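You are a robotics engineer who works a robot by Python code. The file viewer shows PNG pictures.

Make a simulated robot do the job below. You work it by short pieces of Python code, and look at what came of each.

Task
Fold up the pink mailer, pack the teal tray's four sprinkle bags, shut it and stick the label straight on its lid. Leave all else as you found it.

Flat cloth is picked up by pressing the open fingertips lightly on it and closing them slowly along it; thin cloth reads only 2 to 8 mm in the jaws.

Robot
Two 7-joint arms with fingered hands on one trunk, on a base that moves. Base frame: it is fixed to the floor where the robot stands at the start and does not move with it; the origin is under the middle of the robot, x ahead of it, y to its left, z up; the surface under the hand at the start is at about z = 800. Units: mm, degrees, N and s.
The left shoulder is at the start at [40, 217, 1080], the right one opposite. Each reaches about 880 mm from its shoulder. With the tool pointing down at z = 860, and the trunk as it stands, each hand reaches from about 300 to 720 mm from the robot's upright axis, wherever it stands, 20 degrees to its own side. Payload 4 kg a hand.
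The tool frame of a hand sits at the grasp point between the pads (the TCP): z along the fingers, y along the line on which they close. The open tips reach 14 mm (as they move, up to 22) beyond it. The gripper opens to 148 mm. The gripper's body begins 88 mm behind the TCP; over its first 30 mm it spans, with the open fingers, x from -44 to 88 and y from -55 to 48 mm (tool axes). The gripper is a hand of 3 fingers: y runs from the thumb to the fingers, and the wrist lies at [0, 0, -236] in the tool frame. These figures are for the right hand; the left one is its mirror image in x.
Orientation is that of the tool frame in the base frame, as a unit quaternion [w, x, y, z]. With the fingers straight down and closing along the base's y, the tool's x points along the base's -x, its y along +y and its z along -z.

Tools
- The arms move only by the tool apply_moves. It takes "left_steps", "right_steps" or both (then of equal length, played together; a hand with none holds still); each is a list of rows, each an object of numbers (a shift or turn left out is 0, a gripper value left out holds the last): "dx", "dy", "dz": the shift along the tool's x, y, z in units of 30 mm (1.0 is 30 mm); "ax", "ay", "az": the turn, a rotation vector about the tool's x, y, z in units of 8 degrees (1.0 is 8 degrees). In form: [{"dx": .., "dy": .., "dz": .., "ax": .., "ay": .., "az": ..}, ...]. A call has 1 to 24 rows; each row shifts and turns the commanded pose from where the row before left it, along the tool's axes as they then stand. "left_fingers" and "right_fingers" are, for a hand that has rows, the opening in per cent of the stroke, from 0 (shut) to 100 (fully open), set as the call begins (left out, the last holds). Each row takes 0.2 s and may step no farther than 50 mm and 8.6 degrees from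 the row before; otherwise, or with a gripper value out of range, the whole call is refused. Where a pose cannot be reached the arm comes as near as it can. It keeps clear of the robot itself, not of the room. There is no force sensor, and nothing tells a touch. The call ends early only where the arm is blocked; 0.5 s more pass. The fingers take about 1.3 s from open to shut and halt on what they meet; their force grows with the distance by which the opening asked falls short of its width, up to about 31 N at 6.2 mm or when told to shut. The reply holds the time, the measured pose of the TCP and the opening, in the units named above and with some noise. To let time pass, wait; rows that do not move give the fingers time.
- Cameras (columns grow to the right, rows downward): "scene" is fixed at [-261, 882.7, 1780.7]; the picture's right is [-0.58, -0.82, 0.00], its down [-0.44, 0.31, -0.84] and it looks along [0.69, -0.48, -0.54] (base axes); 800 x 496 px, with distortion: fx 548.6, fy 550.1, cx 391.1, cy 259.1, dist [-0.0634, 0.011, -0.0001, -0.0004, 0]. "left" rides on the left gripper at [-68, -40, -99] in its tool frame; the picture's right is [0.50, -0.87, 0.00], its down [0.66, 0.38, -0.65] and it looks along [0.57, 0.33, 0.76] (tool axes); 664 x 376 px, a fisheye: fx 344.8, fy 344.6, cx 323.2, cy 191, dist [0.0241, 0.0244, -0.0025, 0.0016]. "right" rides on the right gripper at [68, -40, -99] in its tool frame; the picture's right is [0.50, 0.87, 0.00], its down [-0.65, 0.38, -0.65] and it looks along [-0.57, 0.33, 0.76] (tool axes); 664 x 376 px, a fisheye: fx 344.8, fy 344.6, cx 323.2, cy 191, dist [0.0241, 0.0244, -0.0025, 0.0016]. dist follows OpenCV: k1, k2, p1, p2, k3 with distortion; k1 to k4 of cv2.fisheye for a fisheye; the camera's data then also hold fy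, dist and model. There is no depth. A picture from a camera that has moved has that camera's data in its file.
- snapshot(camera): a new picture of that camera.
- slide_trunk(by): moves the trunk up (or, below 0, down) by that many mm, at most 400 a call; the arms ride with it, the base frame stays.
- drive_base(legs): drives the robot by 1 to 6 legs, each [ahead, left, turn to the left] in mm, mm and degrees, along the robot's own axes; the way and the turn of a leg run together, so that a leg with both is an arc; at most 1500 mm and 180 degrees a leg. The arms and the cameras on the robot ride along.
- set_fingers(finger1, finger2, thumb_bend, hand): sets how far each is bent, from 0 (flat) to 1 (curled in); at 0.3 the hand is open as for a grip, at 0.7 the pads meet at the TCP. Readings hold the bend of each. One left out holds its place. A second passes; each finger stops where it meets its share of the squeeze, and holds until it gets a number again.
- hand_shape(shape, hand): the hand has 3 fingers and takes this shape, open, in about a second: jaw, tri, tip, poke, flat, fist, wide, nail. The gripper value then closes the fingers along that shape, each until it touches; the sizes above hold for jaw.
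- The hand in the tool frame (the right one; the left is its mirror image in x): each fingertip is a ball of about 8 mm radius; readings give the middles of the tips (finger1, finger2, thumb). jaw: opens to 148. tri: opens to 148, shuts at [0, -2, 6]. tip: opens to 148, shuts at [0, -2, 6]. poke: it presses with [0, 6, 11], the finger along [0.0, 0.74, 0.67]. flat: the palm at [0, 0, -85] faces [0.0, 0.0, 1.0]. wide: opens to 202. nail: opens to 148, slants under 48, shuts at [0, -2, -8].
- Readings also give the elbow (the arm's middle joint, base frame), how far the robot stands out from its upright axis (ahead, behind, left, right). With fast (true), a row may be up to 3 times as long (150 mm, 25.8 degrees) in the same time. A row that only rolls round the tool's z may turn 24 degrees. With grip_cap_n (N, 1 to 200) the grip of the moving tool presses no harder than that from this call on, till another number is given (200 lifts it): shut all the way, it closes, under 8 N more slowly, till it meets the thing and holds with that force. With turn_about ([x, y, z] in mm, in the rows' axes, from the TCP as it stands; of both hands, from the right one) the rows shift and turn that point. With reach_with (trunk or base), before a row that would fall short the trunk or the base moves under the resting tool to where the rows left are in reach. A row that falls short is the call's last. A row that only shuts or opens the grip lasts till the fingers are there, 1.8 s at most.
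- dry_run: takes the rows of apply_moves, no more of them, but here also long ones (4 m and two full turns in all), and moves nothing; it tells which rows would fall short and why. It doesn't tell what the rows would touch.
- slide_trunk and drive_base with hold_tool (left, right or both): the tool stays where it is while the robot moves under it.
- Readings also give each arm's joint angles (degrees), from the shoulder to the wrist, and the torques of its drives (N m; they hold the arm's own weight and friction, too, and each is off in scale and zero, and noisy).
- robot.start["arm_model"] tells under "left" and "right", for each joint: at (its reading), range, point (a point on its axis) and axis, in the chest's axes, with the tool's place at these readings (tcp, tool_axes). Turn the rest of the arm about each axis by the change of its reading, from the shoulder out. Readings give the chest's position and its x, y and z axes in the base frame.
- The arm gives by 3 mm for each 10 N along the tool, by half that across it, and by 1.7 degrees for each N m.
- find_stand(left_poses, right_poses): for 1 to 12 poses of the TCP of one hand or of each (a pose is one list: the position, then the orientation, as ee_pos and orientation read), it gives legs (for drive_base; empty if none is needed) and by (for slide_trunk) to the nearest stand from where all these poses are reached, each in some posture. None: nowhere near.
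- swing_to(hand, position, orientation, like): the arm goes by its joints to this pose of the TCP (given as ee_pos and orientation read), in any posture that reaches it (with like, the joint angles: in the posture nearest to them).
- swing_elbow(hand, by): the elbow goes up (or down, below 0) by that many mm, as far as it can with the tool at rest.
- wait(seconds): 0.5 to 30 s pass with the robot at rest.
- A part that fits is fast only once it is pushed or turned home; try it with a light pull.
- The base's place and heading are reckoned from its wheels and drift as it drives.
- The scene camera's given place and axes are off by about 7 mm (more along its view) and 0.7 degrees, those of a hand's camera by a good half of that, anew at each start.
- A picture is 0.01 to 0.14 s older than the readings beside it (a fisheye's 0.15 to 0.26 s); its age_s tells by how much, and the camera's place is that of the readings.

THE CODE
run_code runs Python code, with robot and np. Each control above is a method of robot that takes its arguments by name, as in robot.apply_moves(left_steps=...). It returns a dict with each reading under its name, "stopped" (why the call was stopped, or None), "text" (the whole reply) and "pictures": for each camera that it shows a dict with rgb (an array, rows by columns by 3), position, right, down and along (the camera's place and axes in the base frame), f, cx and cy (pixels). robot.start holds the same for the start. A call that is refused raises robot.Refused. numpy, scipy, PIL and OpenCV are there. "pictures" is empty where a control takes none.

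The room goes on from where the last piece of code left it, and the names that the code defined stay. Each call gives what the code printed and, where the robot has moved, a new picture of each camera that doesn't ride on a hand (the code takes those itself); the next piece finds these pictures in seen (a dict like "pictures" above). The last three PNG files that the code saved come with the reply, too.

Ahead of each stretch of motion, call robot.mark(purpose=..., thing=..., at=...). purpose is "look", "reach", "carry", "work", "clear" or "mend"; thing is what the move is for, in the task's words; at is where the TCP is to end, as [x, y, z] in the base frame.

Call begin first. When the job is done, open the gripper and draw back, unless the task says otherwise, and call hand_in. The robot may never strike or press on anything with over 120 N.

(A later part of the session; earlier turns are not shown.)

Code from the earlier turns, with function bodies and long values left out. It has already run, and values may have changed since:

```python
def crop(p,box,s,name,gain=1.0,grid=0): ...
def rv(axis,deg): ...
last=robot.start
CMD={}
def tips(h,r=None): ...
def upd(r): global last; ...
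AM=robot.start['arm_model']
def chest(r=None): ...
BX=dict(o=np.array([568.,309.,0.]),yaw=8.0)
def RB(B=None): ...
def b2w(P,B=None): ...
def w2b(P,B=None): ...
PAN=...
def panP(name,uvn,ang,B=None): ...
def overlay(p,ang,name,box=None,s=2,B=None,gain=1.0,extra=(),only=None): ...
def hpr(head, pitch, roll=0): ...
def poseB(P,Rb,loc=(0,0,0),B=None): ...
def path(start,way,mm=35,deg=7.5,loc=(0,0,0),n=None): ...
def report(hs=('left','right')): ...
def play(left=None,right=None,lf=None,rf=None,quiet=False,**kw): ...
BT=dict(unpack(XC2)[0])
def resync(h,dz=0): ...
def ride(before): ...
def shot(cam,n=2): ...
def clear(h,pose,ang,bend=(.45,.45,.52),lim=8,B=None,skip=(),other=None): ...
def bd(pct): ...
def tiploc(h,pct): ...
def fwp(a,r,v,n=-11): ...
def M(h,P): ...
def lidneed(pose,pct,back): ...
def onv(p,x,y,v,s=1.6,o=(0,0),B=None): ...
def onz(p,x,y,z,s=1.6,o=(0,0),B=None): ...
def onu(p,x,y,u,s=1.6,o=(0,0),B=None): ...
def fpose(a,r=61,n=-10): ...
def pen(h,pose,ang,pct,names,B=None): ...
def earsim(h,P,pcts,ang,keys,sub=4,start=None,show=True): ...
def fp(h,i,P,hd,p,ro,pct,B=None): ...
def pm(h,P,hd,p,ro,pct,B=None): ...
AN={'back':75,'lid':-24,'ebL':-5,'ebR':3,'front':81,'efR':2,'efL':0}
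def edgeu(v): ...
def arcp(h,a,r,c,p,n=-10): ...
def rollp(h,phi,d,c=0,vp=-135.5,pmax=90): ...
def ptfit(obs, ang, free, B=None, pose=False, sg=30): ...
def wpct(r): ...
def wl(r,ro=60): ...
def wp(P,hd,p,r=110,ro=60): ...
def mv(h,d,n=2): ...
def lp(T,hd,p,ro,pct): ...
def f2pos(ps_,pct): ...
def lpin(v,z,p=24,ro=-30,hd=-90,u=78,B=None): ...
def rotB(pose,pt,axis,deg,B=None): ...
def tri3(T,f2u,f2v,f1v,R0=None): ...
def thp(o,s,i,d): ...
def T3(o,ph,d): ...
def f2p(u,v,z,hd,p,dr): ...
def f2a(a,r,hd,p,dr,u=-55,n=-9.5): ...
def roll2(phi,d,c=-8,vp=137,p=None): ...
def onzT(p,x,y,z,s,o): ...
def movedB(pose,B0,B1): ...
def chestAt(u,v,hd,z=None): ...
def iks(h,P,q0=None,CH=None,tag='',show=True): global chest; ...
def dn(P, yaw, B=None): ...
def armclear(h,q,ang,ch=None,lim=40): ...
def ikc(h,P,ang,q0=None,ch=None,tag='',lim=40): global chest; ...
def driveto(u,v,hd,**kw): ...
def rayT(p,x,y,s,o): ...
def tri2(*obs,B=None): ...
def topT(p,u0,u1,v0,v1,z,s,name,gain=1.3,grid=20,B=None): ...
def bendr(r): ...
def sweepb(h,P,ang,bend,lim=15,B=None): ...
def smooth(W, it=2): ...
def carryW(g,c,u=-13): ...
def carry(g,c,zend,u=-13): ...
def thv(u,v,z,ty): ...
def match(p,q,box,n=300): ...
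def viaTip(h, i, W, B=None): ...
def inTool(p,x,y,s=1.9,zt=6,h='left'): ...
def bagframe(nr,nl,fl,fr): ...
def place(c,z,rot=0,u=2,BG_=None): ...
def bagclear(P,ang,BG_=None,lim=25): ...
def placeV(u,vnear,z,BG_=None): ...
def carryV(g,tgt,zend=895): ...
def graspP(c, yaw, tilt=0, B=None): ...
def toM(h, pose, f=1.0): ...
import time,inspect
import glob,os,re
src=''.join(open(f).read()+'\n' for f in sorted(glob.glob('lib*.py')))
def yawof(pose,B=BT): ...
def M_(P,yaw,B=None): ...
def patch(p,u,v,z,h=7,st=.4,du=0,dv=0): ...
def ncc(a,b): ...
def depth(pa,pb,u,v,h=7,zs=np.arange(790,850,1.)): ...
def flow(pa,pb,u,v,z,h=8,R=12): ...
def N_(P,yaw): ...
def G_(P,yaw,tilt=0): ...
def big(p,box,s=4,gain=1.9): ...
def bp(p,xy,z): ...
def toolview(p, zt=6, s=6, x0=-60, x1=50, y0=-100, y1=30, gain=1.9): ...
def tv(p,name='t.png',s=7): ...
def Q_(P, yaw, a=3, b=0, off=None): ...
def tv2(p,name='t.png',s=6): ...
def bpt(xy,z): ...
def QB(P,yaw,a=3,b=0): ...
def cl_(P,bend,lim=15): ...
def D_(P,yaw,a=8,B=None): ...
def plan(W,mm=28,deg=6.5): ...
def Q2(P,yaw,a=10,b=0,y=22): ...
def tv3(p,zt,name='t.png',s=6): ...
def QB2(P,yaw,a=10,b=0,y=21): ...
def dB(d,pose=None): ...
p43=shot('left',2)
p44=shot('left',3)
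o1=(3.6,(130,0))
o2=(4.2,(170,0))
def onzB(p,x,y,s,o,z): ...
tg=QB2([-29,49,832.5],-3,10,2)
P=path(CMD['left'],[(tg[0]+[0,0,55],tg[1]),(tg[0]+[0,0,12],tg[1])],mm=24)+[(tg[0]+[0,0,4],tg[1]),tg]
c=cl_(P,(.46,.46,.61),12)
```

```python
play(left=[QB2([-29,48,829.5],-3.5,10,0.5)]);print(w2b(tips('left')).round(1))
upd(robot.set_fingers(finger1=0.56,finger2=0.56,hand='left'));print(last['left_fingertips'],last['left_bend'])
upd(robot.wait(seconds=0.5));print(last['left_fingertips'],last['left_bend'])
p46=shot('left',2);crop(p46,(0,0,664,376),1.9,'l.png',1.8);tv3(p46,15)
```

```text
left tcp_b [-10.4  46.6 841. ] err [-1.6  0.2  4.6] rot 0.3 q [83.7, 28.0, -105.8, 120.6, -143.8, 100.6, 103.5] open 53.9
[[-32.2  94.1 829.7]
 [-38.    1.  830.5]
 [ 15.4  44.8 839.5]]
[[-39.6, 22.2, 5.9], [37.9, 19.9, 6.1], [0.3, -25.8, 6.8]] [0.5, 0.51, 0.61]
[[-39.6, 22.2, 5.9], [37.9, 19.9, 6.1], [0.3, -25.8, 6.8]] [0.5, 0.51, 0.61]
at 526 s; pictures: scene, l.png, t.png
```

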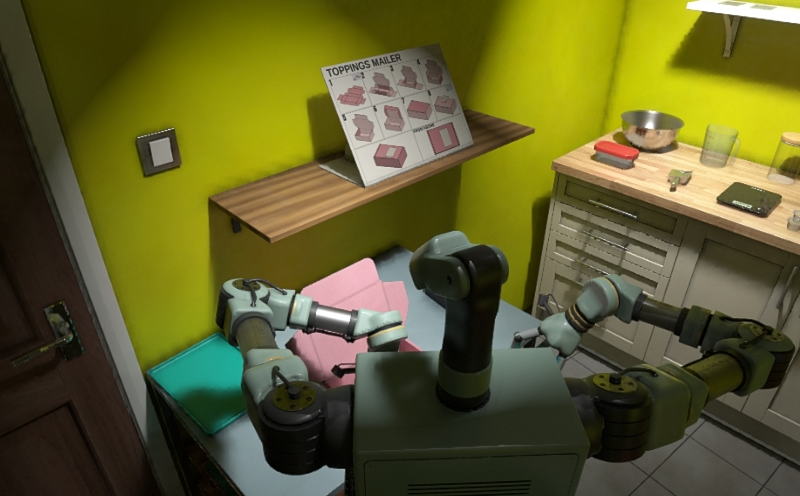

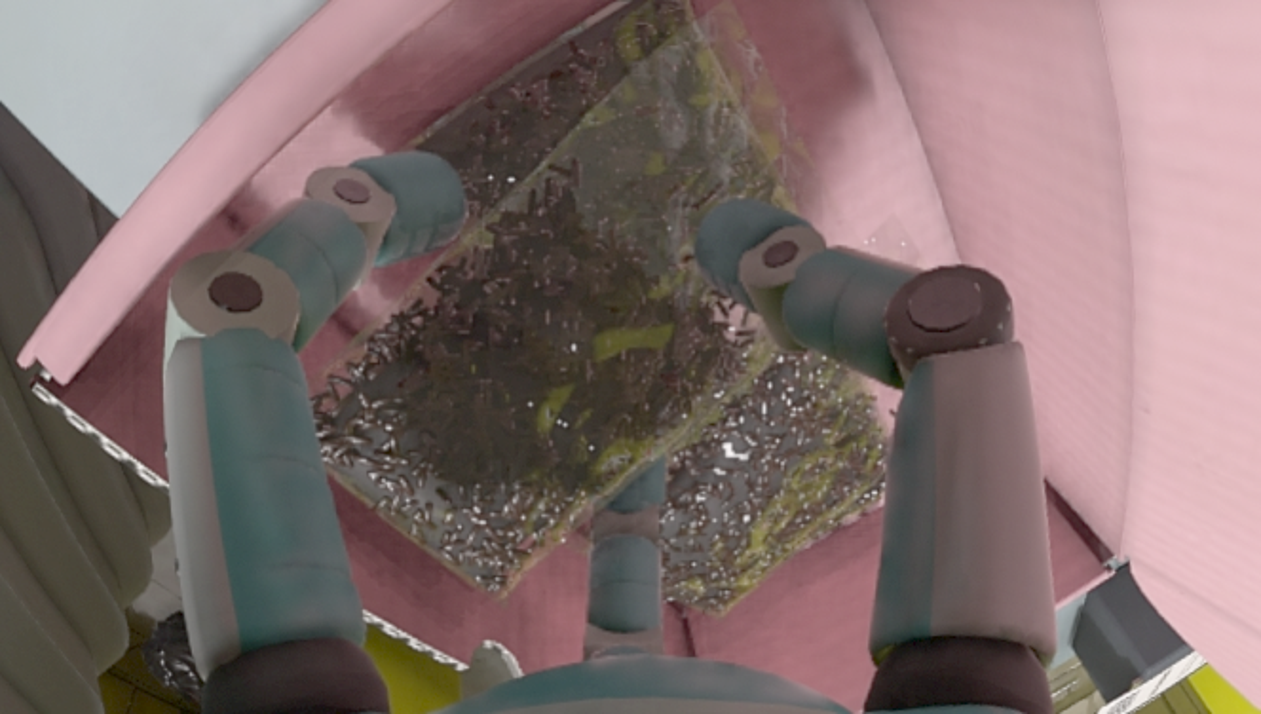

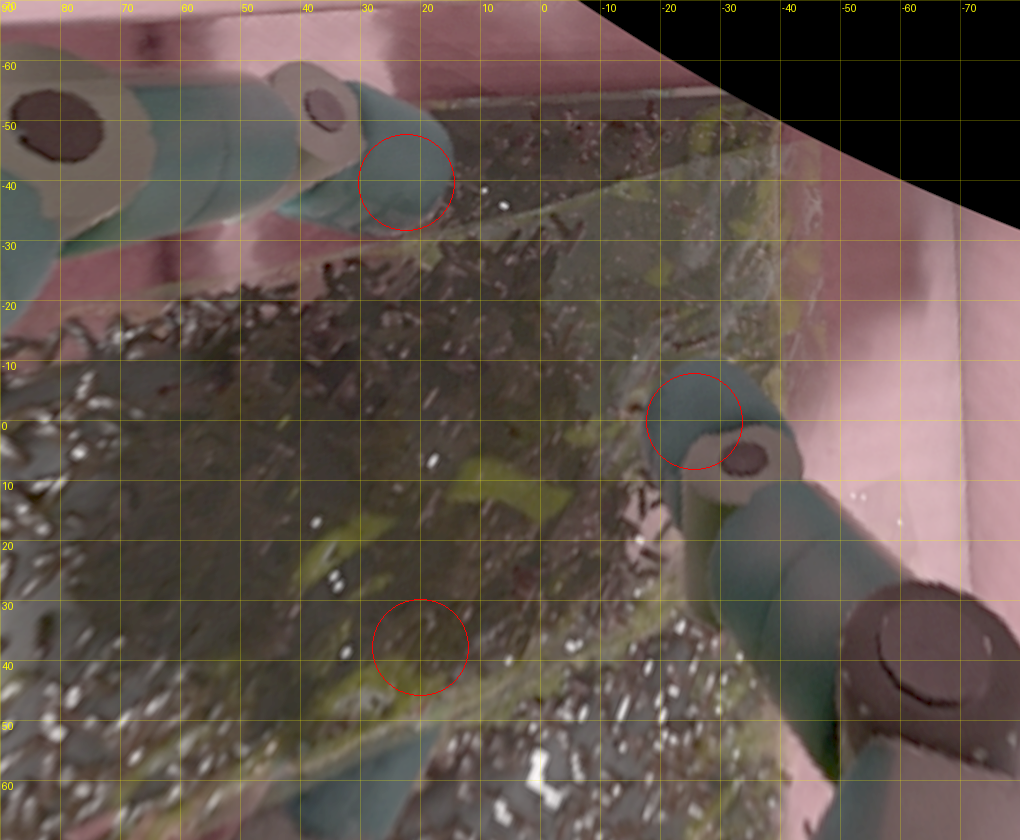

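```python
g=CMD['left']
def dX(d,pose=None):
    pose=pose or CMD['left'];return (pose[0]+RB()@np.array(d,float),pose[1])
robot.mark(purpose='mend',thing='fourth sprinkle bag',at=list(dX([26,-3,1])[0]))
play(left=[dX(d) for d in ([3,0,1],[8,-1,3],[14,-2,3.5],[20,-2.5,3.5],[25,-3,3],[26,-3,1])]);print(w2b(tips('left')).round(1),last['left_fingertips'])
p47=shot('left',2);crop(p47,(0,0,664,376),1.9,'l0.png',1.8)
upd(robot.set_fingers(finger1=0.45,finger2=0.45,hand='left'));print(last['left_fingertips'],last['left_bend'])
p48=shot('left',2);crop(p48,(0,0,664,376),1.9,'l.png',1.8)
```

```text
left tcp_b [ 14.9  42.9 840.7] err [-2.2 -0.5  3.3] rot 0.1 q [84.0, 30.3, -105.3, 117.1, -141.8, 98.4, 98.8] open 42.8
[[ -2.5  80.  831.5]
 [ -6.4   8.  831.8]
 [ 40.3  41.6 838.1]] [[-36.0, 21.0, 5.4], [36.1, 20.4, 5.7], [-0.4, -24.6, 6.9]]
[[-45.9, 27.2, 5.6], [48.9, 27.0, 5.0], [-0.4, -24.6, 6.9]] [0.46, 0.44, 0.6]
at 529 s; pictures: scene, l0.png, l.png
```

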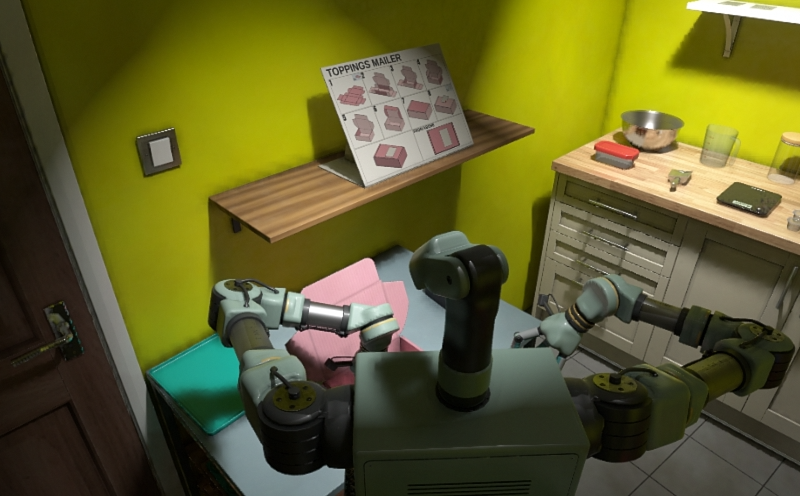

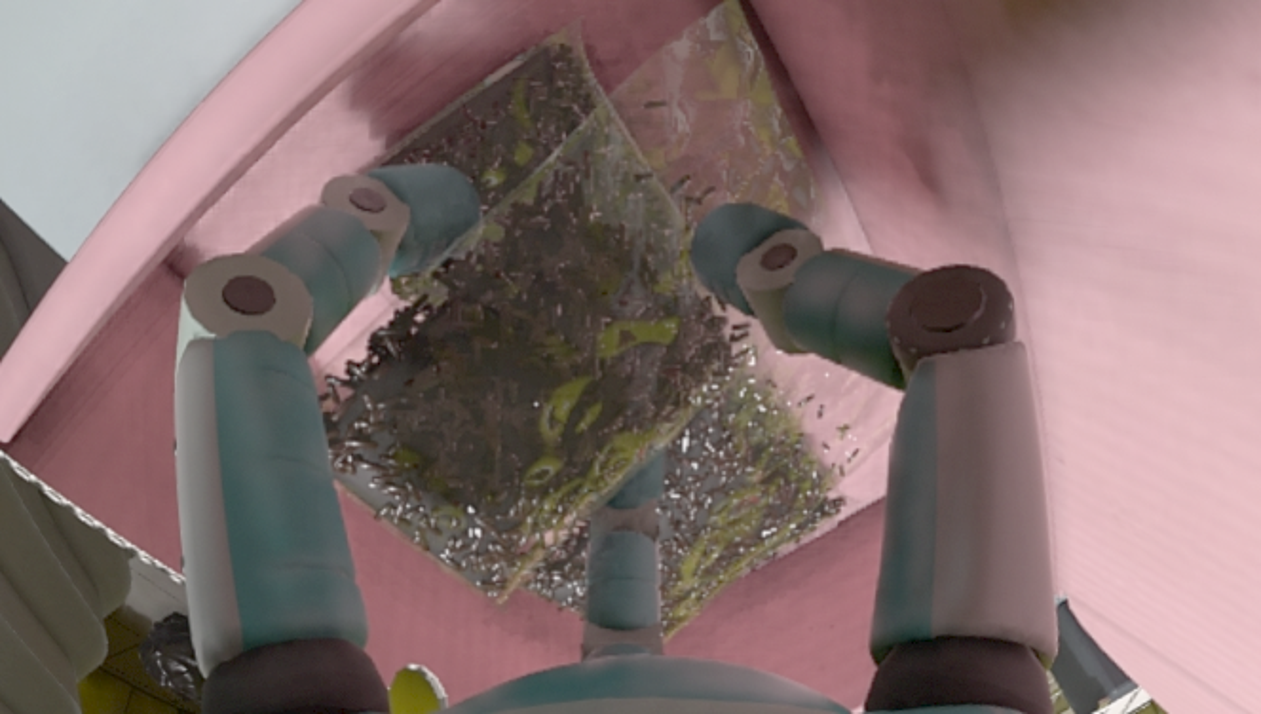

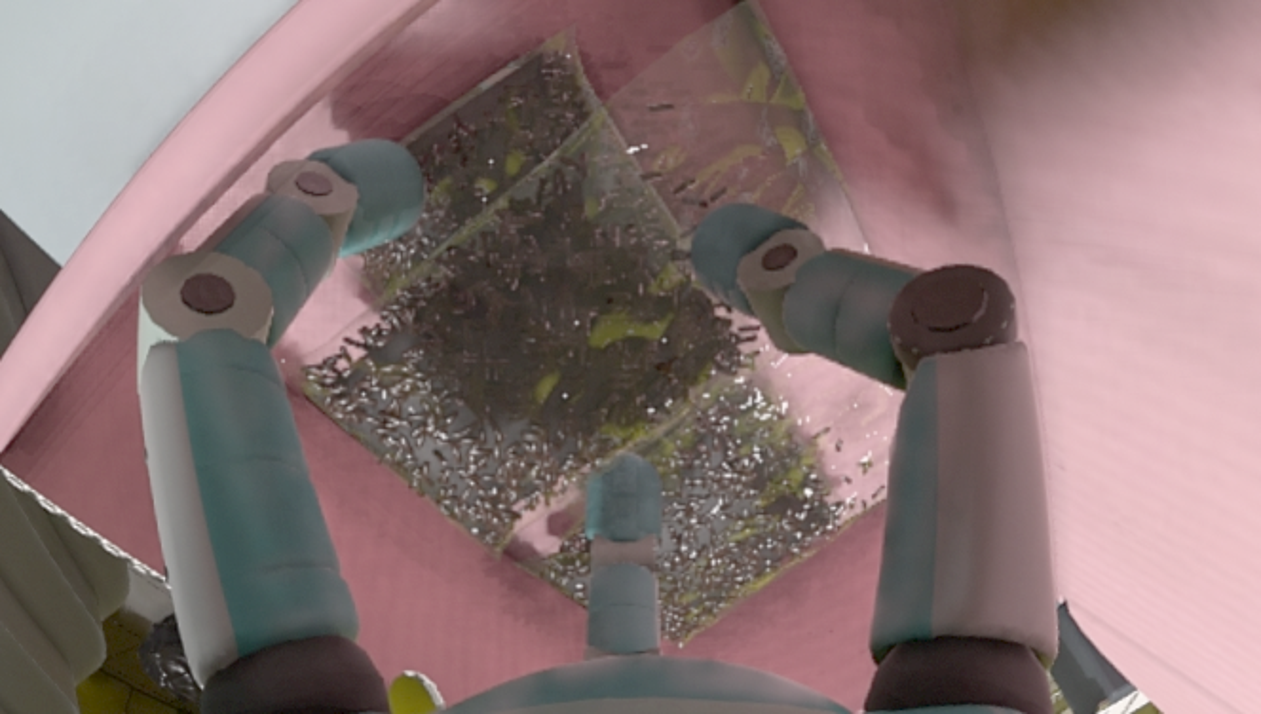

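```python
robot.mark(purpose='clear',thing='fourth sprinkle bag',at=list(D_([-62,85,945],0,4)[0]))
P=[dX([0,0,z]) for z in (3,6,10,15,22,32,45)]
play(left=P+path(P[-1],[D_([-62,85,945],0,4)],mm=25))
p49=shot('left',3);overlay(p49,AN,'o.png',(0,0,664,376),1.9,gain=1.6);topT(p49,-100,100,-135,135,825,4,'t.png',gain=1.9,B=BX);print(w2b(p49['position']))
```

```text
left tcp_b [ -1.7  36.8 947.5] err [-2.5  1.5  2.5] rot 0.2 q [93.7, 30.9, -95.6, 118.0, -126.0, 106.4, 95.1] open 54.9
[  30.4  109.3 1056. ]
at 532 s; pictures: scene, o.png, t.png
```

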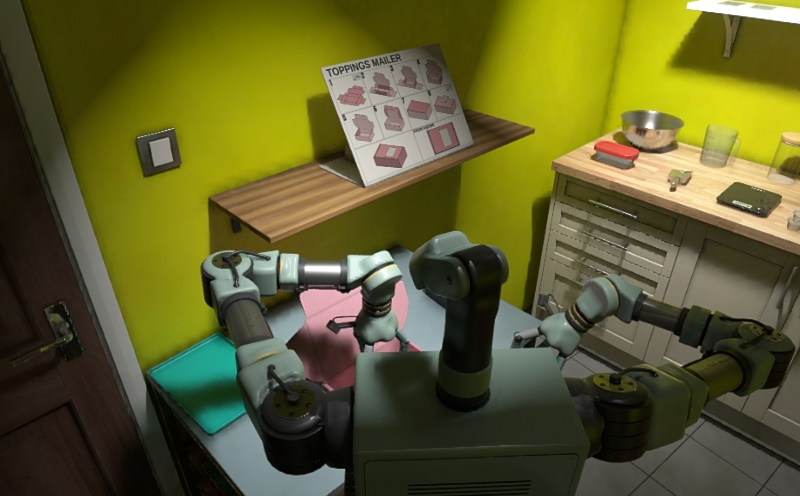

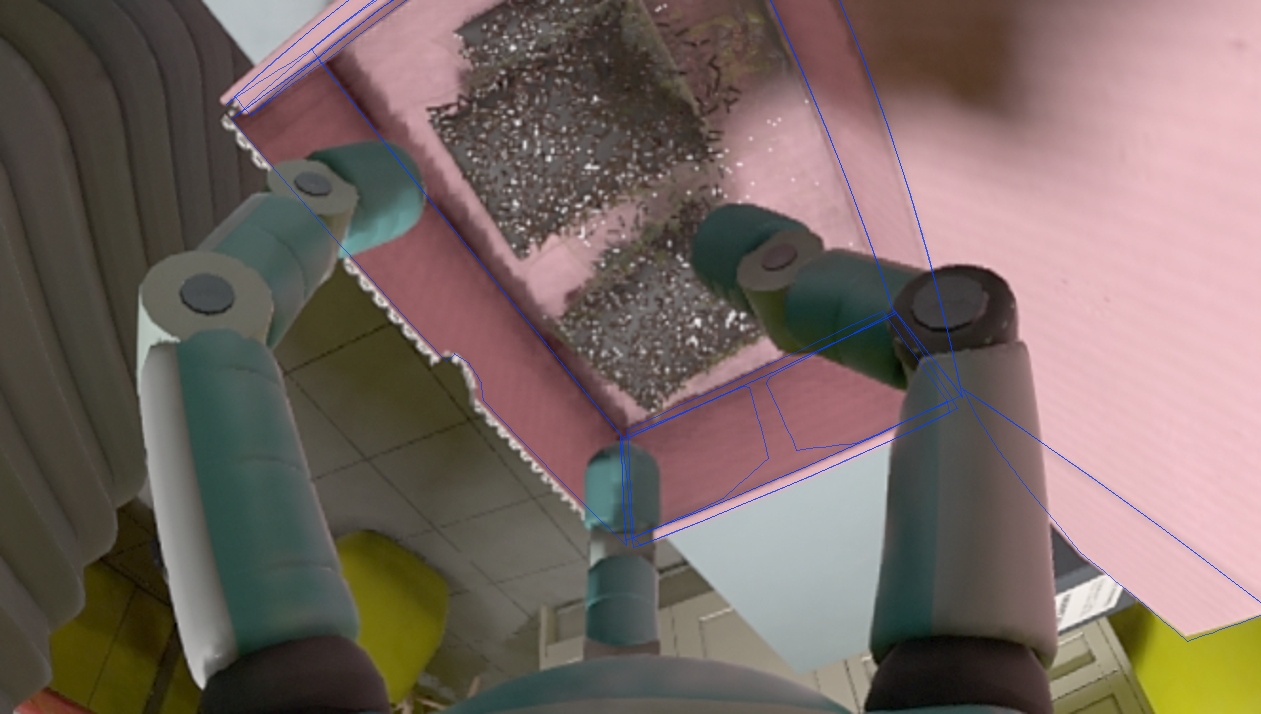

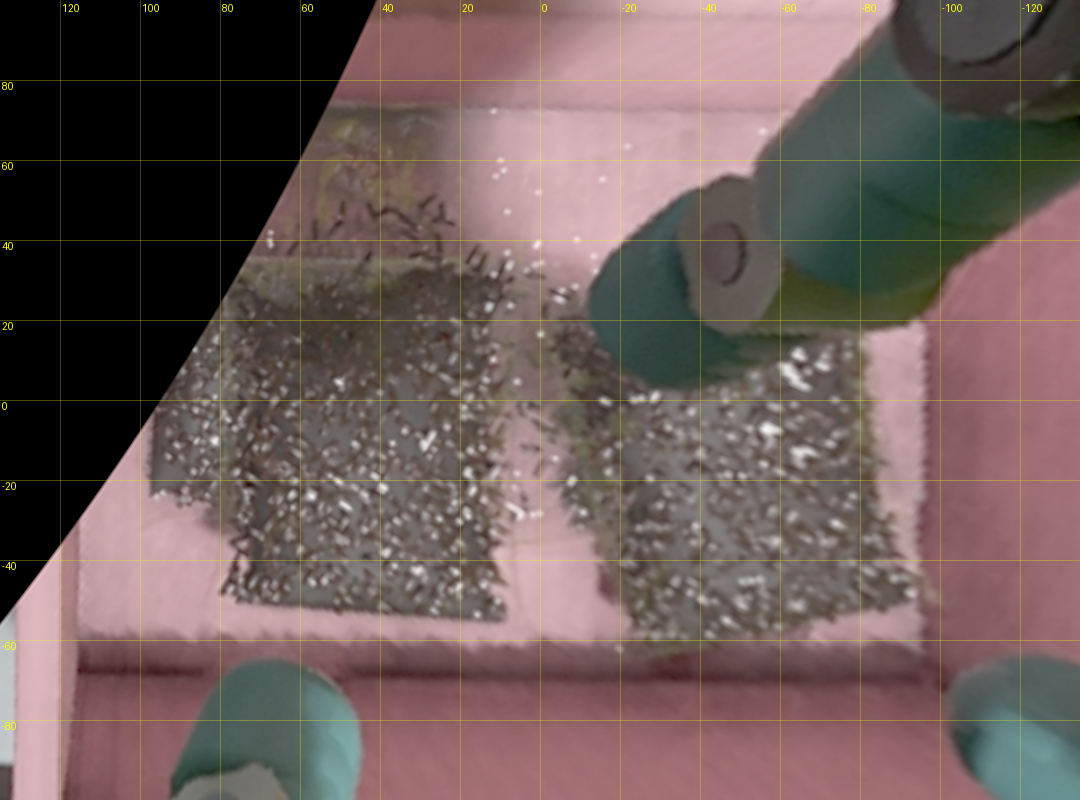

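```python
print(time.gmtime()[3:5]);print(AN);print(BX,BT)
for k,v in PAN.items():print(k,[np.round(np.array(x,float),1).tolist() if not isinstance(x,str) and x is not None else x for x in v])
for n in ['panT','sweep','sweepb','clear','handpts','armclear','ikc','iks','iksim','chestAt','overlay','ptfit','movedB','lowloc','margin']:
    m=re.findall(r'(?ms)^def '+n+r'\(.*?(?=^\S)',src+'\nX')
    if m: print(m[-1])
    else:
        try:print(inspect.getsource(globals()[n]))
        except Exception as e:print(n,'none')
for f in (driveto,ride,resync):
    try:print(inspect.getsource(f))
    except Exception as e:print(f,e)
```

```text
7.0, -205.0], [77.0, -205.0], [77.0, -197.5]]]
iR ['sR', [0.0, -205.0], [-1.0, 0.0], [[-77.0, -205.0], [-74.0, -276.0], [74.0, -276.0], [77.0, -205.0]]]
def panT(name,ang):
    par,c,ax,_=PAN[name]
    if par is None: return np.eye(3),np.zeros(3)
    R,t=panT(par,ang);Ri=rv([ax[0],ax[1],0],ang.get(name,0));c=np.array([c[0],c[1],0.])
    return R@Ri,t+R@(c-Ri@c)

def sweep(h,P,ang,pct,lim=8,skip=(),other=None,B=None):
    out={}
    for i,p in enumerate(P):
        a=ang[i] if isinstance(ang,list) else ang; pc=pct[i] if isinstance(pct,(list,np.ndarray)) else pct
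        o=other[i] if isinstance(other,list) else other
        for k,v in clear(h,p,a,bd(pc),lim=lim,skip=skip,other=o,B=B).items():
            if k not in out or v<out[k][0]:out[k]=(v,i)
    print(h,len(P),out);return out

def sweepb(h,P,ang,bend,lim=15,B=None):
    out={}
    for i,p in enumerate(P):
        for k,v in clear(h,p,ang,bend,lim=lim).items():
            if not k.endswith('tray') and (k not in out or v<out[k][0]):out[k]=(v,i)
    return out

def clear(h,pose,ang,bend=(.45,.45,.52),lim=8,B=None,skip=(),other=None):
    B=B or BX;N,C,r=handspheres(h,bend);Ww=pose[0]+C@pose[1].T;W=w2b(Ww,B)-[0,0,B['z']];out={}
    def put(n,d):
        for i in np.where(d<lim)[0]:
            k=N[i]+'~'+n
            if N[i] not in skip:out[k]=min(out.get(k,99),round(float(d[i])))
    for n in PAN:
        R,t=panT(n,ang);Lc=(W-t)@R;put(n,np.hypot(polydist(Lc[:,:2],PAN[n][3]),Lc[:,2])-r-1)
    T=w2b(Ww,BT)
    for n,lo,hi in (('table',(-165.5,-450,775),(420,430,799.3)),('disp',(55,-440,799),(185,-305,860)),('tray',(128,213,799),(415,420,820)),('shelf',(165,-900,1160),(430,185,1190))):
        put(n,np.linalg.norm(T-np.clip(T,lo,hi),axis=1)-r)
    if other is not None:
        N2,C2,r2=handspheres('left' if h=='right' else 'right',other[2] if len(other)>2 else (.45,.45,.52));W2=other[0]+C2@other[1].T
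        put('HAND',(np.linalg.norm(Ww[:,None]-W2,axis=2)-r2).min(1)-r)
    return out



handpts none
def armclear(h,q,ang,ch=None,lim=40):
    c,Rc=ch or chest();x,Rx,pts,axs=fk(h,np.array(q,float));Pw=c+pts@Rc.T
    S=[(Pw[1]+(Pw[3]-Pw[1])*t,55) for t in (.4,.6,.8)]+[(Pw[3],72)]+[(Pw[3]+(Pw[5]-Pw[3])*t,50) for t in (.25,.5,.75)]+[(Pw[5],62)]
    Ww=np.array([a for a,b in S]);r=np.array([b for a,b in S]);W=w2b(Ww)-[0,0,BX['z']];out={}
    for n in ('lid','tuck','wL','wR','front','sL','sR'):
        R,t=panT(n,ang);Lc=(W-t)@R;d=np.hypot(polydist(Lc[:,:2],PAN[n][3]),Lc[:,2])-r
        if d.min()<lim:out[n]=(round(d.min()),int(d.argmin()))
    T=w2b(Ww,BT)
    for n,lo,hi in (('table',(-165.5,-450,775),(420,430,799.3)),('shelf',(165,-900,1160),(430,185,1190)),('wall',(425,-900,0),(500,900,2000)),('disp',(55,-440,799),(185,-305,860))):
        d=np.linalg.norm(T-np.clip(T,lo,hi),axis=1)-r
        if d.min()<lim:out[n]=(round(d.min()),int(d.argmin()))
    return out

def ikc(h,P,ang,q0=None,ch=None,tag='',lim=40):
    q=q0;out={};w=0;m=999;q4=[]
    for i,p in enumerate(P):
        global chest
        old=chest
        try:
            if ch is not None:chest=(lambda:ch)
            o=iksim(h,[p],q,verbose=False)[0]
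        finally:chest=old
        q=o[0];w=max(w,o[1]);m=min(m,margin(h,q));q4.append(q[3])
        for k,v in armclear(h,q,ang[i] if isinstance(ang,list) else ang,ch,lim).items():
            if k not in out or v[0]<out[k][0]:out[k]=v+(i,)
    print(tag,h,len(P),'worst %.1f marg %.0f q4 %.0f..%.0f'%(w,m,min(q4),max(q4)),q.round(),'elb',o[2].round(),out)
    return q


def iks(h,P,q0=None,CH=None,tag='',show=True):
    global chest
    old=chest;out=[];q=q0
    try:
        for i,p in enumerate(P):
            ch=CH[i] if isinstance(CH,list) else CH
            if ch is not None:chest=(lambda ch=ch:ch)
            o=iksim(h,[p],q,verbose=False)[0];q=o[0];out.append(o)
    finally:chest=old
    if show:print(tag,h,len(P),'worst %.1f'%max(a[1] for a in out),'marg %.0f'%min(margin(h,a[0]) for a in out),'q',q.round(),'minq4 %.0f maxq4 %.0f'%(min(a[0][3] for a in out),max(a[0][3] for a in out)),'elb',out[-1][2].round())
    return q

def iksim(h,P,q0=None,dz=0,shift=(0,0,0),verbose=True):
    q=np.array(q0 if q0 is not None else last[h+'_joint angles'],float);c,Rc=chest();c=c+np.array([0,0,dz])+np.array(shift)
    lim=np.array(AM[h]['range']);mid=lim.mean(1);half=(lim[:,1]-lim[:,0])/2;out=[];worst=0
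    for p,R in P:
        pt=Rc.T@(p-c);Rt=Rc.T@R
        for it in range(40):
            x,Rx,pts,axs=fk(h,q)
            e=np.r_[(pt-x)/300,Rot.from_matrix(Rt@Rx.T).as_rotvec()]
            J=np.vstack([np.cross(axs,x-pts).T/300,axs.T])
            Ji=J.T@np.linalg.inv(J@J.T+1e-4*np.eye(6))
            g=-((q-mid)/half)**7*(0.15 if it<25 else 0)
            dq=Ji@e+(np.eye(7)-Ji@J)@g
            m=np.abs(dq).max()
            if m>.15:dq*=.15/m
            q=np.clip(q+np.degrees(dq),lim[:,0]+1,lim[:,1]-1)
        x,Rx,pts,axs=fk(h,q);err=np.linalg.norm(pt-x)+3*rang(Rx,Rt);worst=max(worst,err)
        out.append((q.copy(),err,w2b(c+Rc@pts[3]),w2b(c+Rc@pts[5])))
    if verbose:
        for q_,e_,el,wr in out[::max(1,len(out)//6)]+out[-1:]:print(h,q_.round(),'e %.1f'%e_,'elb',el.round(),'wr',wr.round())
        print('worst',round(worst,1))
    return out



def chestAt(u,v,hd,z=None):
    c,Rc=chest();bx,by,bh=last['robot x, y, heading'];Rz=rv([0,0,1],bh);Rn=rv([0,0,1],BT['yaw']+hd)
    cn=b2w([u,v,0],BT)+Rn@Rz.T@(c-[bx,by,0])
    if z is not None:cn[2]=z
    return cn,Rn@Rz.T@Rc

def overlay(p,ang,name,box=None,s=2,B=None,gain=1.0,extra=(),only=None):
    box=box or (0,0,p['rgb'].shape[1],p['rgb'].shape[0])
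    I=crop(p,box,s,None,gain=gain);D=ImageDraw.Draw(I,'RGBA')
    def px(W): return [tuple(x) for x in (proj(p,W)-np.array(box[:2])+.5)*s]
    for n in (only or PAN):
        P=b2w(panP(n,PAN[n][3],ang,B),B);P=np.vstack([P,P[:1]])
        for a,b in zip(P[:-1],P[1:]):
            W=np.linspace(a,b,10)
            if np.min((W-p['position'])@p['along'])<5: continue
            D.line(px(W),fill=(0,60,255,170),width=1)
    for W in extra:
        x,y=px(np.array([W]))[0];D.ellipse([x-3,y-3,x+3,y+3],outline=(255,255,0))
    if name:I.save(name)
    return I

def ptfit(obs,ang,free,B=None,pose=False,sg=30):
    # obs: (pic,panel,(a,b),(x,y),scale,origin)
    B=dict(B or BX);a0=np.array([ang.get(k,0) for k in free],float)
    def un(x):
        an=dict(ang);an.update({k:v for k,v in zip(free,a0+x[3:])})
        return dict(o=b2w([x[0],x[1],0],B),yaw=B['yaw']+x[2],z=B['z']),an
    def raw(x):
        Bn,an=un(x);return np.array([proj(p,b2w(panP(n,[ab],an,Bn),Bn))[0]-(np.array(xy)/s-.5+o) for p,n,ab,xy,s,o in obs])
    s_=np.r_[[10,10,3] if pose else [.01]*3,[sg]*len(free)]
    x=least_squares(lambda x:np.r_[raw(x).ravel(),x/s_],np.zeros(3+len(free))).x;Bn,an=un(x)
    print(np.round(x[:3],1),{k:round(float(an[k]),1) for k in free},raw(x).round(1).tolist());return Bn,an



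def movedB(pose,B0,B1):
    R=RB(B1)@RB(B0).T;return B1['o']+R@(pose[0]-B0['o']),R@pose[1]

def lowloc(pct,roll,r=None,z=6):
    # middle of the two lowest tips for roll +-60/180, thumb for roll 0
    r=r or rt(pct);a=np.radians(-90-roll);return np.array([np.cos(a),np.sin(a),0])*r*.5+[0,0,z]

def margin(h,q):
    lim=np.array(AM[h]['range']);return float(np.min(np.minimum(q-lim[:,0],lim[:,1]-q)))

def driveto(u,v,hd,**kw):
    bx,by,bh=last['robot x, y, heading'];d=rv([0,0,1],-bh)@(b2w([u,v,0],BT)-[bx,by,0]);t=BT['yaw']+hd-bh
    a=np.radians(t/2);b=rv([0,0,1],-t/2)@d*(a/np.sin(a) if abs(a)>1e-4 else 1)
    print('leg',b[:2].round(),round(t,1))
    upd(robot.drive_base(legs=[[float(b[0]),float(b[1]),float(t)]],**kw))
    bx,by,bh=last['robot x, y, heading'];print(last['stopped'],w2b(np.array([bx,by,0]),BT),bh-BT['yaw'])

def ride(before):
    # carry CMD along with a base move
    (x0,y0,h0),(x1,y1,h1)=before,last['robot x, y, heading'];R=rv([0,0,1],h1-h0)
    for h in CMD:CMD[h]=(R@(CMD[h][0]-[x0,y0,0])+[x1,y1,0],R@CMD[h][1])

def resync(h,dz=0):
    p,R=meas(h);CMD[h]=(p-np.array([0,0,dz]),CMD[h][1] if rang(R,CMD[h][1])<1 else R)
at 532 s; pictures: none, as the robot has not moved
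```

```python
print(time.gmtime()[3:5]);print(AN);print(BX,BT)
for k in ('back','lid','tuck','wL','front','sL','oL','iL'):
    if k in PAN:v=PAN[k];print(k,v[0],v[1],v[2],np.round(np.array(v[3],float)).astype(int).tolist())
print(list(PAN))
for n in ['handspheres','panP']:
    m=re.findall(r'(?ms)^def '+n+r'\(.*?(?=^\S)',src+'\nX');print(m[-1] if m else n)
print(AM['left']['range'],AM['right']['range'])
ps=shot('scene',6);overlay(ps,AN,'s.png',(260,230,460,400),6,gain=1.2);crop(ps,(310,35,485,195),7,'c.png',1.0)
```

```text
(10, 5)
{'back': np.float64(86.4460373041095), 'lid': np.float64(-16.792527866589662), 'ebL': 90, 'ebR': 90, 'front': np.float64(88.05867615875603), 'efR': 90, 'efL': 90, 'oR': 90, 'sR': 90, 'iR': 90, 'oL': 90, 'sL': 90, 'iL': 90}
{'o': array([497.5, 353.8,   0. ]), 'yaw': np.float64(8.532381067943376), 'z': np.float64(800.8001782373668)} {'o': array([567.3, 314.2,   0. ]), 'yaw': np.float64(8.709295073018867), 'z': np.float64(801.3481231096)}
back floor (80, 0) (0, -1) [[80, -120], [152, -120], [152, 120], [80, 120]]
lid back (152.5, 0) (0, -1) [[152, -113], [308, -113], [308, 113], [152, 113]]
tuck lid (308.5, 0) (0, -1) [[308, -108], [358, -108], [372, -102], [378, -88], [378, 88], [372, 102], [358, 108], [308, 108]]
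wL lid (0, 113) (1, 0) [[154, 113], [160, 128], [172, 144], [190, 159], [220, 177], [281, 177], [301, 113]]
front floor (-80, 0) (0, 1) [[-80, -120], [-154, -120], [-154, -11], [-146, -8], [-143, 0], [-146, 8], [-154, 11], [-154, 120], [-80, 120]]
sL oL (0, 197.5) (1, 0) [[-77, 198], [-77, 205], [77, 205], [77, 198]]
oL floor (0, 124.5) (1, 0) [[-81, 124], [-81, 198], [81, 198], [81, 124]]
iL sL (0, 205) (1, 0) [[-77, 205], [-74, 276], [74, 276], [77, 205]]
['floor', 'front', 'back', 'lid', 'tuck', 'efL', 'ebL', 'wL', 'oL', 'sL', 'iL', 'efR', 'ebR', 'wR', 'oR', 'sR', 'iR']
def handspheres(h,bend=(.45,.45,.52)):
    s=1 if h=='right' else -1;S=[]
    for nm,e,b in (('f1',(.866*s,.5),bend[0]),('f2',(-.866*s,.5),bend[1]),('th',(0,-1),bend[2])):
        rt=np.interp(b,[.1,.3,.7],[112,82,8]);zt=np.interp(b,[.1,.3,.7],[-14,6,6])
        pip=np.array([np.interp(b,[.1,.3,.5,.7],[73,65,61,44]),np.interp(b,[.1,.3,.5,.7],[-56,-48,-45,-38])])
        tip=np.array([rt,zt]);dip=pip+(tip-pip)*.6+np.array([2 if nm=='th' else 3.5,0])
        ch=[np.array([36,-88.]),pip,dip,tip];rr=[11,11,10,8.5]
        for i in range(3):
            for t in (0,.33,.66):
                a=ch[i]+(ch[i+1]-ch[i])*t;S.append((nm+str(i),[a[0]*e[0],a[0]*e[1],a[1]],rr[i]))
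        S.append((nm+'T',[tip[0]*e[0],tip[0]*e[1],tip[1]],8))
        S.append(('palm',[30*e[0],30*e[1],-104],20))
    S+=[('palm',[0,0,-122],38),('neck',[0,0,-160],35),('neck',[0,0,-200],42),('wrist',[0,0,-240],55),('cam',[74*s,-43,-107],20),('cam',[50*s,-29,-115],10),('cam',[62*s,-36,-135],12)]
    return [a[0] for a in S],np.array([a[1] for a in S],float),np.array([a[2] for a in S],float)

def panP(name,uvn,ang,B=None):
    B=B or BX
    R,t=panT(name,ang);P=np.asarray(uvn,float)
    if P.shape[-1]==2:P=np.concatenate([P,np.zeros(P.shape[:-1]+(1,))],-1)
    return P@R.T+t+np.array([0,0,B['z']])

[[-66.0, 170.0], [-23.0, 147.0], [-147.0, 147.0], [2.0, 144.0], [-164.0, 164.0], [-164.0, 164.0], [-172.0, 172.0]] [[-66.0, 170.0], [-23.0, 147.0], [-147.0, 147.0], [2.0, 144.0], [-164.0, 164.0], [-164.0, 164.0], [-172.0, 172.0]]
at 532 s; pictures: s.png, c.png
```

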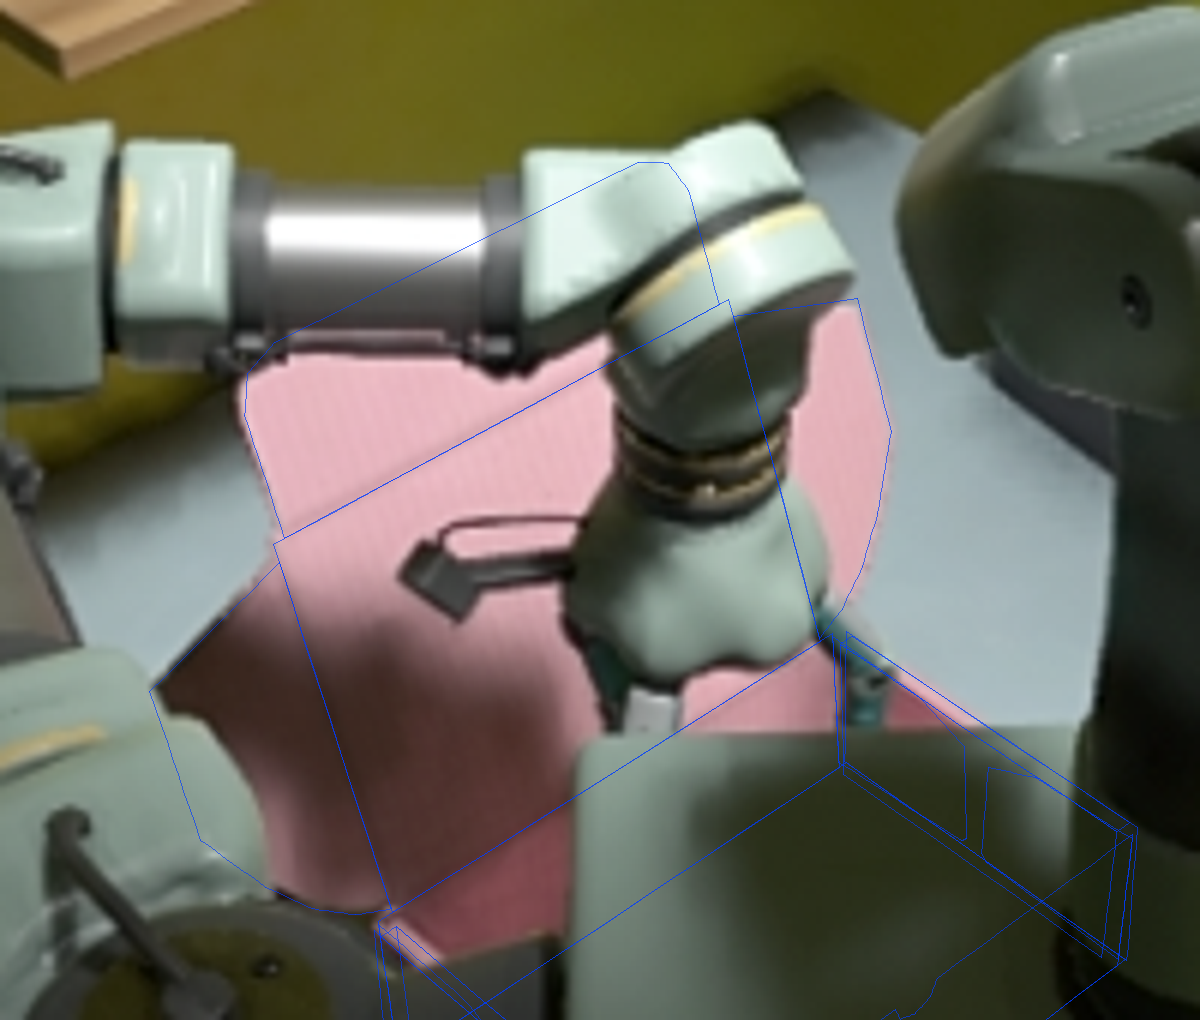

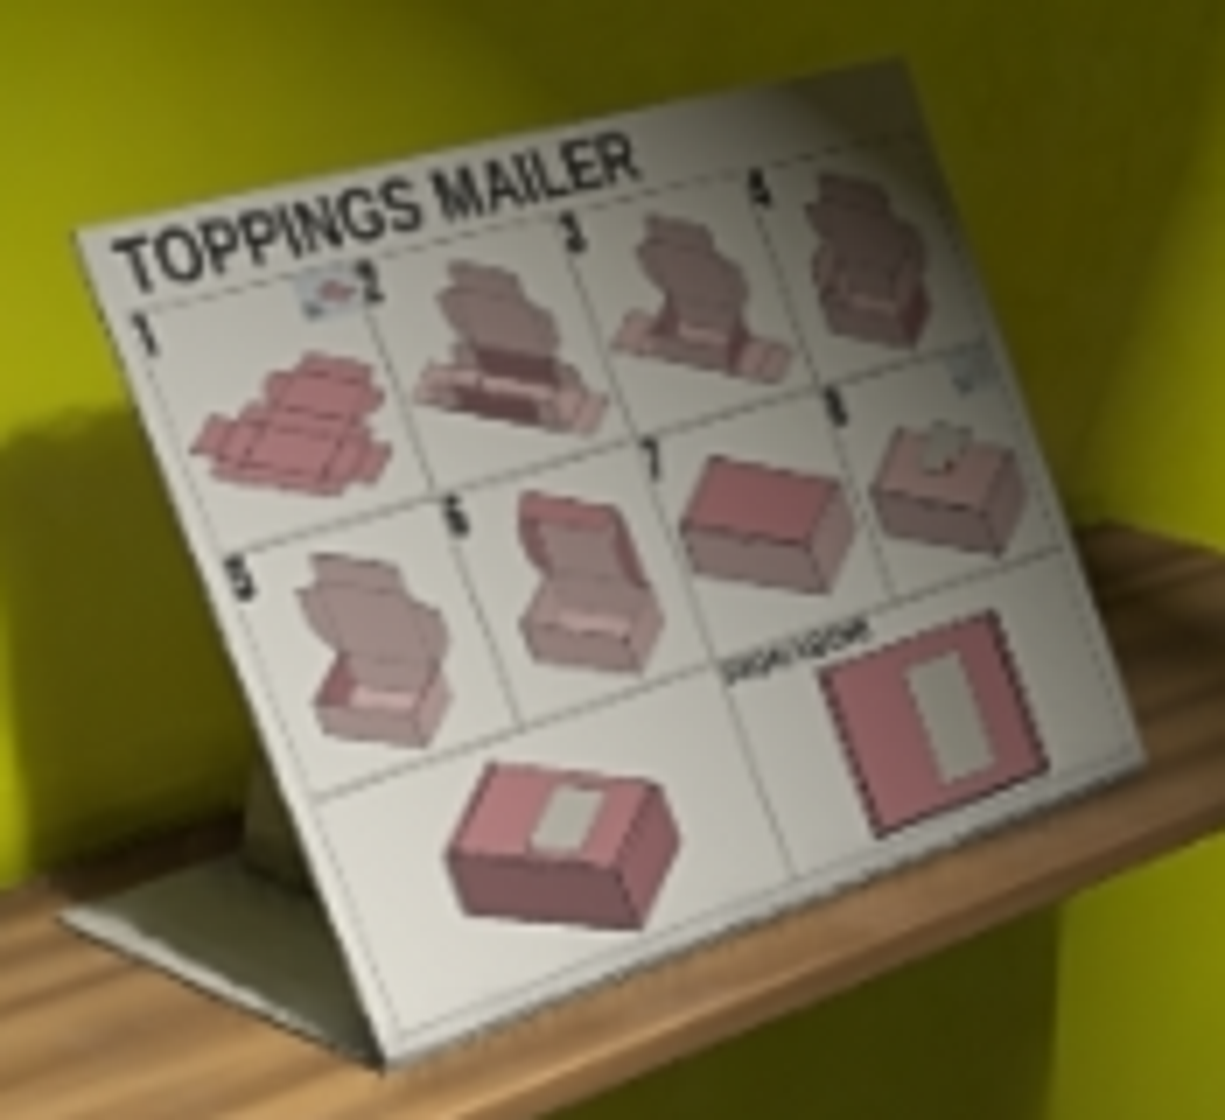

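```python
def drivesim(u,v,hd,n=10):
    bx,by,bh=last['robot x, y, heading'];d=rv([0,0,1],-bh)@(b2w([u,v,0],BT)-[bx,by,0]);t=BT['yaw']+hd-bh
    a=np.radians(t/2);b=rv([0,0,1],-t/2)@d*(a/np.sin(a));out=[]
    for f in np.linspace(0,1,n+1)[1:]:
        af=a*f;dd=rv([0,0,1],t*f/2)@b*f*np.sin(af)/af
        out.append((np.array([bx,by,0])+rv([0,0,1],bh)@dd,rv([0,0,1],t*f)))
    return out
b0=np.array(list(last['robot x, y, heading'][:2])+[0])
for c,R in drivesim(-490,50,0):
    s=''
    for h,bn in (('left',(.45,.45,.6)),('right',(.53,)*3)):
        p=(c+R@(CMD[h][0]-b0),R@CMD[h][1]);cc=clear(h,p,AN,bn,lim=45);k=min(cc,key=cc.get) if cc else None
        ch=(c+R@(chest()[0]-b0),R@chest()[1])
        s+=' %s %s %s %s %s'%(h,w2b(p[0]).round(),k,cc.get(k),armclear(h,last[h+'_joint angles'],AN,ch))
    print(w2b(c,BT)[:2].round(),s)
```

```text
[-473.  268.]  left [  4.  43. 945.] None None {} right [-209. -210.  935.] None None {}
[-482.  245.]  left [  7.  50. 945.] None None {} right [-187. -218.  935.] None None {}
[-489.  221.]  left [  9.  58. 945.] None None {} right [-165. -223.  935.] None None {}
[-495.  197.]  left [ 11.  66. 945.] None None {} right [-142. -227.  935.] None None {}
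[-498.  173.]  left [ 12.  73. 945.] None None {} right [-120. -230.  935.] None None {}
[-500.  148.]  left [ 12.  81. 945.] None None {} right [ -97. -230.  935.] None None {}
[-500.  123.]  left [ 12.  89. 945.] None None {} right [ -74. -230.  935.] None None {}
[-499.   99.]  left [ 11.  97. 945.] None None {} right [ -52. -227.  935.] None None {}
[-495.   74.]  left [ 10. 105. 945.] None None {} right [ -29. -223.  935.] None None {}
[-490.   50.]  left [  8. 113. 945.] None None {} right [  -7. -217.  935.] None None {}
at 532 s; pictures: none, as the robot has not moved
```

```python
lib='''
def hinge(an=None):
    an=an or AN;return panP('lid',[[152.5,0]],an)[0]
def angs(phi,tau=0,wl=0,wr=None,an=None):
    a=dict(an or AN);a.update(lid=180-a['back']-phi,tuck=tau,wL=wl,wR=wl if wr is None else wr);return a
def lidP(s,n,v,phi):
    H=hinge();f=np.radians(phi);return np.array([H[0]-s*np.cos(f)-n*np.sin(f),v,H[2]+s*np.sin(f)-n*np.cos(f)])
def side(h,al,pit,psi): return hpr(90-al,pit,270-psi) if h=='right' else hpr(-90+al,pit,psi-270)
def tuckSN(a,tau,off=9.8):
    t=np.radians(tau);return np.array([156+a*np.cos(t)+off*np.sin(t),a*np.sin(t)-off*np.cos(t)])
def tuckpose(tau,a,al,phi,v,pct=42,gap=0):
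    # right hand from the side: thumb on the tuck's outer face, finger 2 on the lid's inner face
    T=tiploc('right',pct);A=tuckSN(a,tau,9.8+gap);PA=lidP(*A,v,phi);f=np.radians(phi);m=np.array([-np.sin(f),0,-np.cos(f)]);H=hinge()
    def e(psi):
        R=side('right',al,0,psi);return (PA+R@(T[1]-T[2])-H)@m-9.8-gap
    from scipy.optimize import brentq
    psi=brentq(e,50,170);R=side('right',al,0,psi);S=PA+R@(T[1]-T[2])
    PA=PA+[0,(v-S[1])/2,0]
    return poseB(PA,R,T[2]),psi,(S-H)@np.array([-np.cos(f),0,np.sin(f)])
def wingpose(h,phi,om,n,s,al,pit,psi=90,pct=42,off=9.8):
    o=np.radians(om);sg=1 if h=='left' else -1
    P=lidP(s,n*np.sin(o)-off*np.cos(o),sg*(113+n*np.cos(o)+off*np.sin(o)),phi)
    return poseB(P,side(h,al,pit,psi),tiploc(h,pct)[1])
def cl2(h,p,an,pct=42,lim=12,skip=()):
    c=clear(h,p,an,bd(pct),lim=lim);return {k:v for k,v in c.items() if not any(k.startswith(x) for x in skip)}
'''
exec(lib);open('lib9.py','w').write(lib)
PH0=180-AN['back']-AN['lid'];print(hinge().round(1),PH0)
CH=chestAt(-490,50,0)
TP=[]
for tau in (0,15,30,45,60,75,90,105):
    p,psi,s=tuckpose(tau,42+tau/105*13,tau/105*16,PH0,-86);TP.append(p)
    print(tau,round(psi),round(s),w2b(p[0]).round(),cl2('right',p,angs(PH0,tau),lim=6))
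qr=ikc('right',TP,AN,ch=CH)
```

```text
[ 84.5   0.  873.2] 110.34649056248017
0 83 133 [ 158.  -92. 1017.] {'f22~lid': 2, 'f2T~lid': 1, 'th1~tuck': 0, 'th2~tuck': -3, 'thT~tuck': 1, 'f20~wR': -1, 'palm~wR': 1}
15 93 134 [ 154.  -93. 1023.] {'f22~lid': 1, 'f2T~lid': 1, 'th1~tuck': 1, 'th2~tuck': -3, 'thT~tuck': 1, 'f20~wR': 1, 'palm~wR': 2}
30 103 133 [ 149.  -93. 1028.] {'f22~lid': 1, 'f2T~lid': 1, 'th1~tuck': 1, 'th2~tuck': -3, 'thT~tuck': 1, 'f20~wR': 4, 'palm~wR': 4}
45 114 131 [ 143.  -94. 1031.] {'f21~lid': 5, 'f22~lid': 1, 'f2T~lid': 1, 'th1~tuck': 2, 'th2~tuck': -3, 'thT~tuck': 1, 'f21~wR': 5}
60 124 128 [ 135.  -95. 1031.] {'f21~lid': 4, 'f22~lid': 0, 'f2T~lid': 1, 'th1~tuck': 2, 'th2~tuck': -3, 'thT~tuck': 1, 'f21~wR': 4, 'f22~wR': 5}
75 133 122 [ 128.  -96. 1029.] {'f21~lid': 3, 'f22~lid': 0, 'f2T~lid': 1, 'th1~tuck': 3, 'th2~tuck': -1, 'thT~tuck': 1, 'f21~wR': 2, 'f22~wR': 3}
90 140 114 [ 120.  -96. 1022.] {'f21~lid': 3, 'f22~lid': 0, 'f2T~lid': 1, 'th1~tuck': 4, 'th2~tuck': -1, 'thT~tuck': 1, 'f21~wR': 2, 'f22~wR': 2}
105 143 102 [ 113.  -97. 1011.] {'f12~lid': 4, 'f1T~lid': 4, 'f21~lid': 3, 'f22~lid': 0, 'f2T~lid': 1, 'f12~tuck': 4, 'f1T~tuck': 4, 'th2~tuck': 0, 'thT~tuck': 1, 'f21~wR': 2, 'f22~wR': 2}
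 right 8 worst 0.0 marg 37 q4 64..96 [  31.   35.  -25.   96.  -78.   60. -135.] elb [-204. -418.  939.] {}
at 532 s; pictures: none, as the robot has not moved
```

```python
WK=[(PH0,0,50,98,20,5,20),(103,12,51,98,20,5,17),(94,28,51,98,20,5,13.5),(84,48,50,97,20,5,10.5),(77,70,47,96,20,5,9.8),(72,88,44,94,20,7,9.8),(66,96,43,93,18,10,9.8),(55,97,43,93,14,20,9.8),(45,97,43,93,10,30,9.8),(33,96,44,93,6,35,9.8)]
def WP(h,k): return wingpose(h,k[0],k[1],k[2],k[3],k[4],k[5],off=k[6])
for k in WK:
    p=WP('right',k);print(k[:2],w2b(p[0]).round(),w2b(p[0]+p[1]@tiploc('right',42)[2]).round(),cl2('right',p,angs(k[0],58,k[1]),lim=8))
for h in CMD: ikc(h,[WP(h,k) for k in WK],[angs(k[0],58,k[1]) for k in WK],ch=CH,q0=qr if h=='right' else qr*[1,1,1,1,1,1,1])
```

```text
(np.float64(110.34649056248017), 0) [ 168. -179.  978.] [ 171. -170. 1016.] {'f21~wR': -1, 'f22~wR': -4}
(103, 12) [ 143. -182.  987.] [ 146. -173. 1026.] {'f21~wR': 3, 'f22~wR': -3}
(94, 28) [ 110. -180.  992.] [ 113. -171. 1030.] {'f21~wR': 8, 'f22~wR': -2, 'f2T~wR': 4}
(84, 48) [  75. -170.  986.] [  78. -161. 1025.] {'f22~wR': 0, 'f2T~wR': 2}
(77, 70) [  53. -154.  978.] [  57. -145. 1016.] {'f22~wR': 2, 'f2T~wR': 1}
(72, 88) [  45. -139.  969.] [  48. -129. 1007.] {'f22~wR': 4, 'f2T~wR': 1}
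(66, 96) [  38. -131.  961.] [  42. -119.  998.] {'th2~lid': 6, 'thT~lid': 4, 'f22~wR': 5, 'f2T~wR': 1, 'th2~wR': 6, 'thT~wR': 4}
(55, 97) [  28. -125.  945.] [  33. -106.  979.] {'f22~wR': 5, 'f2T~wR': 1}
(45, 97) [  22. -119.  928.] [ 26. -94. 959.] {'f1T~lid': 8, 'f1T~wR': 8, 'f22~wR': 5, 'f2T~wR': 1}
(33, 96) [  16. -115.  906.] [ 19. -88. 934.] {'f1T~lid': 6, 'thT~lid': 7, 'f1T~ebR': 7, 'f1T~wR': 4, 'f22~wR': 5, 'f2T~wR': 1, 'f12~oR': 6, 'f1T~oR': 3, 'f22~oR': 4, 'f2T~oR': 5, 'f12~sR': 6, 'f1T~sR': 3, 'f22~sR': 4, 'f2T~sR': 3, 'f1T~iR': 6, 'f22~iR': 6, 'f2T~iR': 4}
 left 10 worst 0.0 marg 31 q4 77..113 [ 42.  53. -52. 111. -95.  63. -65.] elb [-213.  492. 1027.] {}
 right 10 worst 0.0 marg 31 q4 78..113 [ 43.  53. -53. 112. -96.  62. -63.] elb [-209. -496. 1025.] {}
at 532 s; pictures: none, as the robot has not moved
```

```python
before=list(last['robot x, y, heading'])
robot.mark(purpose='reach',thing='mailer lid',at=list(b2w([-7,-217,935])))
driveto(-490,50,0);ride(before);report()
ps=shot('scene',6);overlay(ps,AN,'s.png',(240,215,480,415),5,gain=1.2)
pr=shot('right',3);overlay(pr,AN,'r.png',(0,0,664,376),1.9,gain=1.4)
pl=shot('left',3);overlay(pl,AN,'l.png',(0,0,664,376),1.9,gain=1.4)
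```

```text
leg [  61. -239.] 41.6
None [-495.    44.7    0. ] -1.6092950730188669
left tcp_b [  3.2  96.5 947.8] err [-3.   1.2  2.8] rot 0.2 q [93.6, 30.8, -95.6, 117.9, -126.0, 106.4, 95.0] open 54.9
right tcp_b [ -15.6 -236.   935.7] err [ 2.7 -1.8  0.7] rot 0.4 q [72.4, 68.5, -79.4, 118.9, -97.1, 69.4, -57.0] open 62.8
at 534 s; pictures: scene, s.png, r.png, l.png
```

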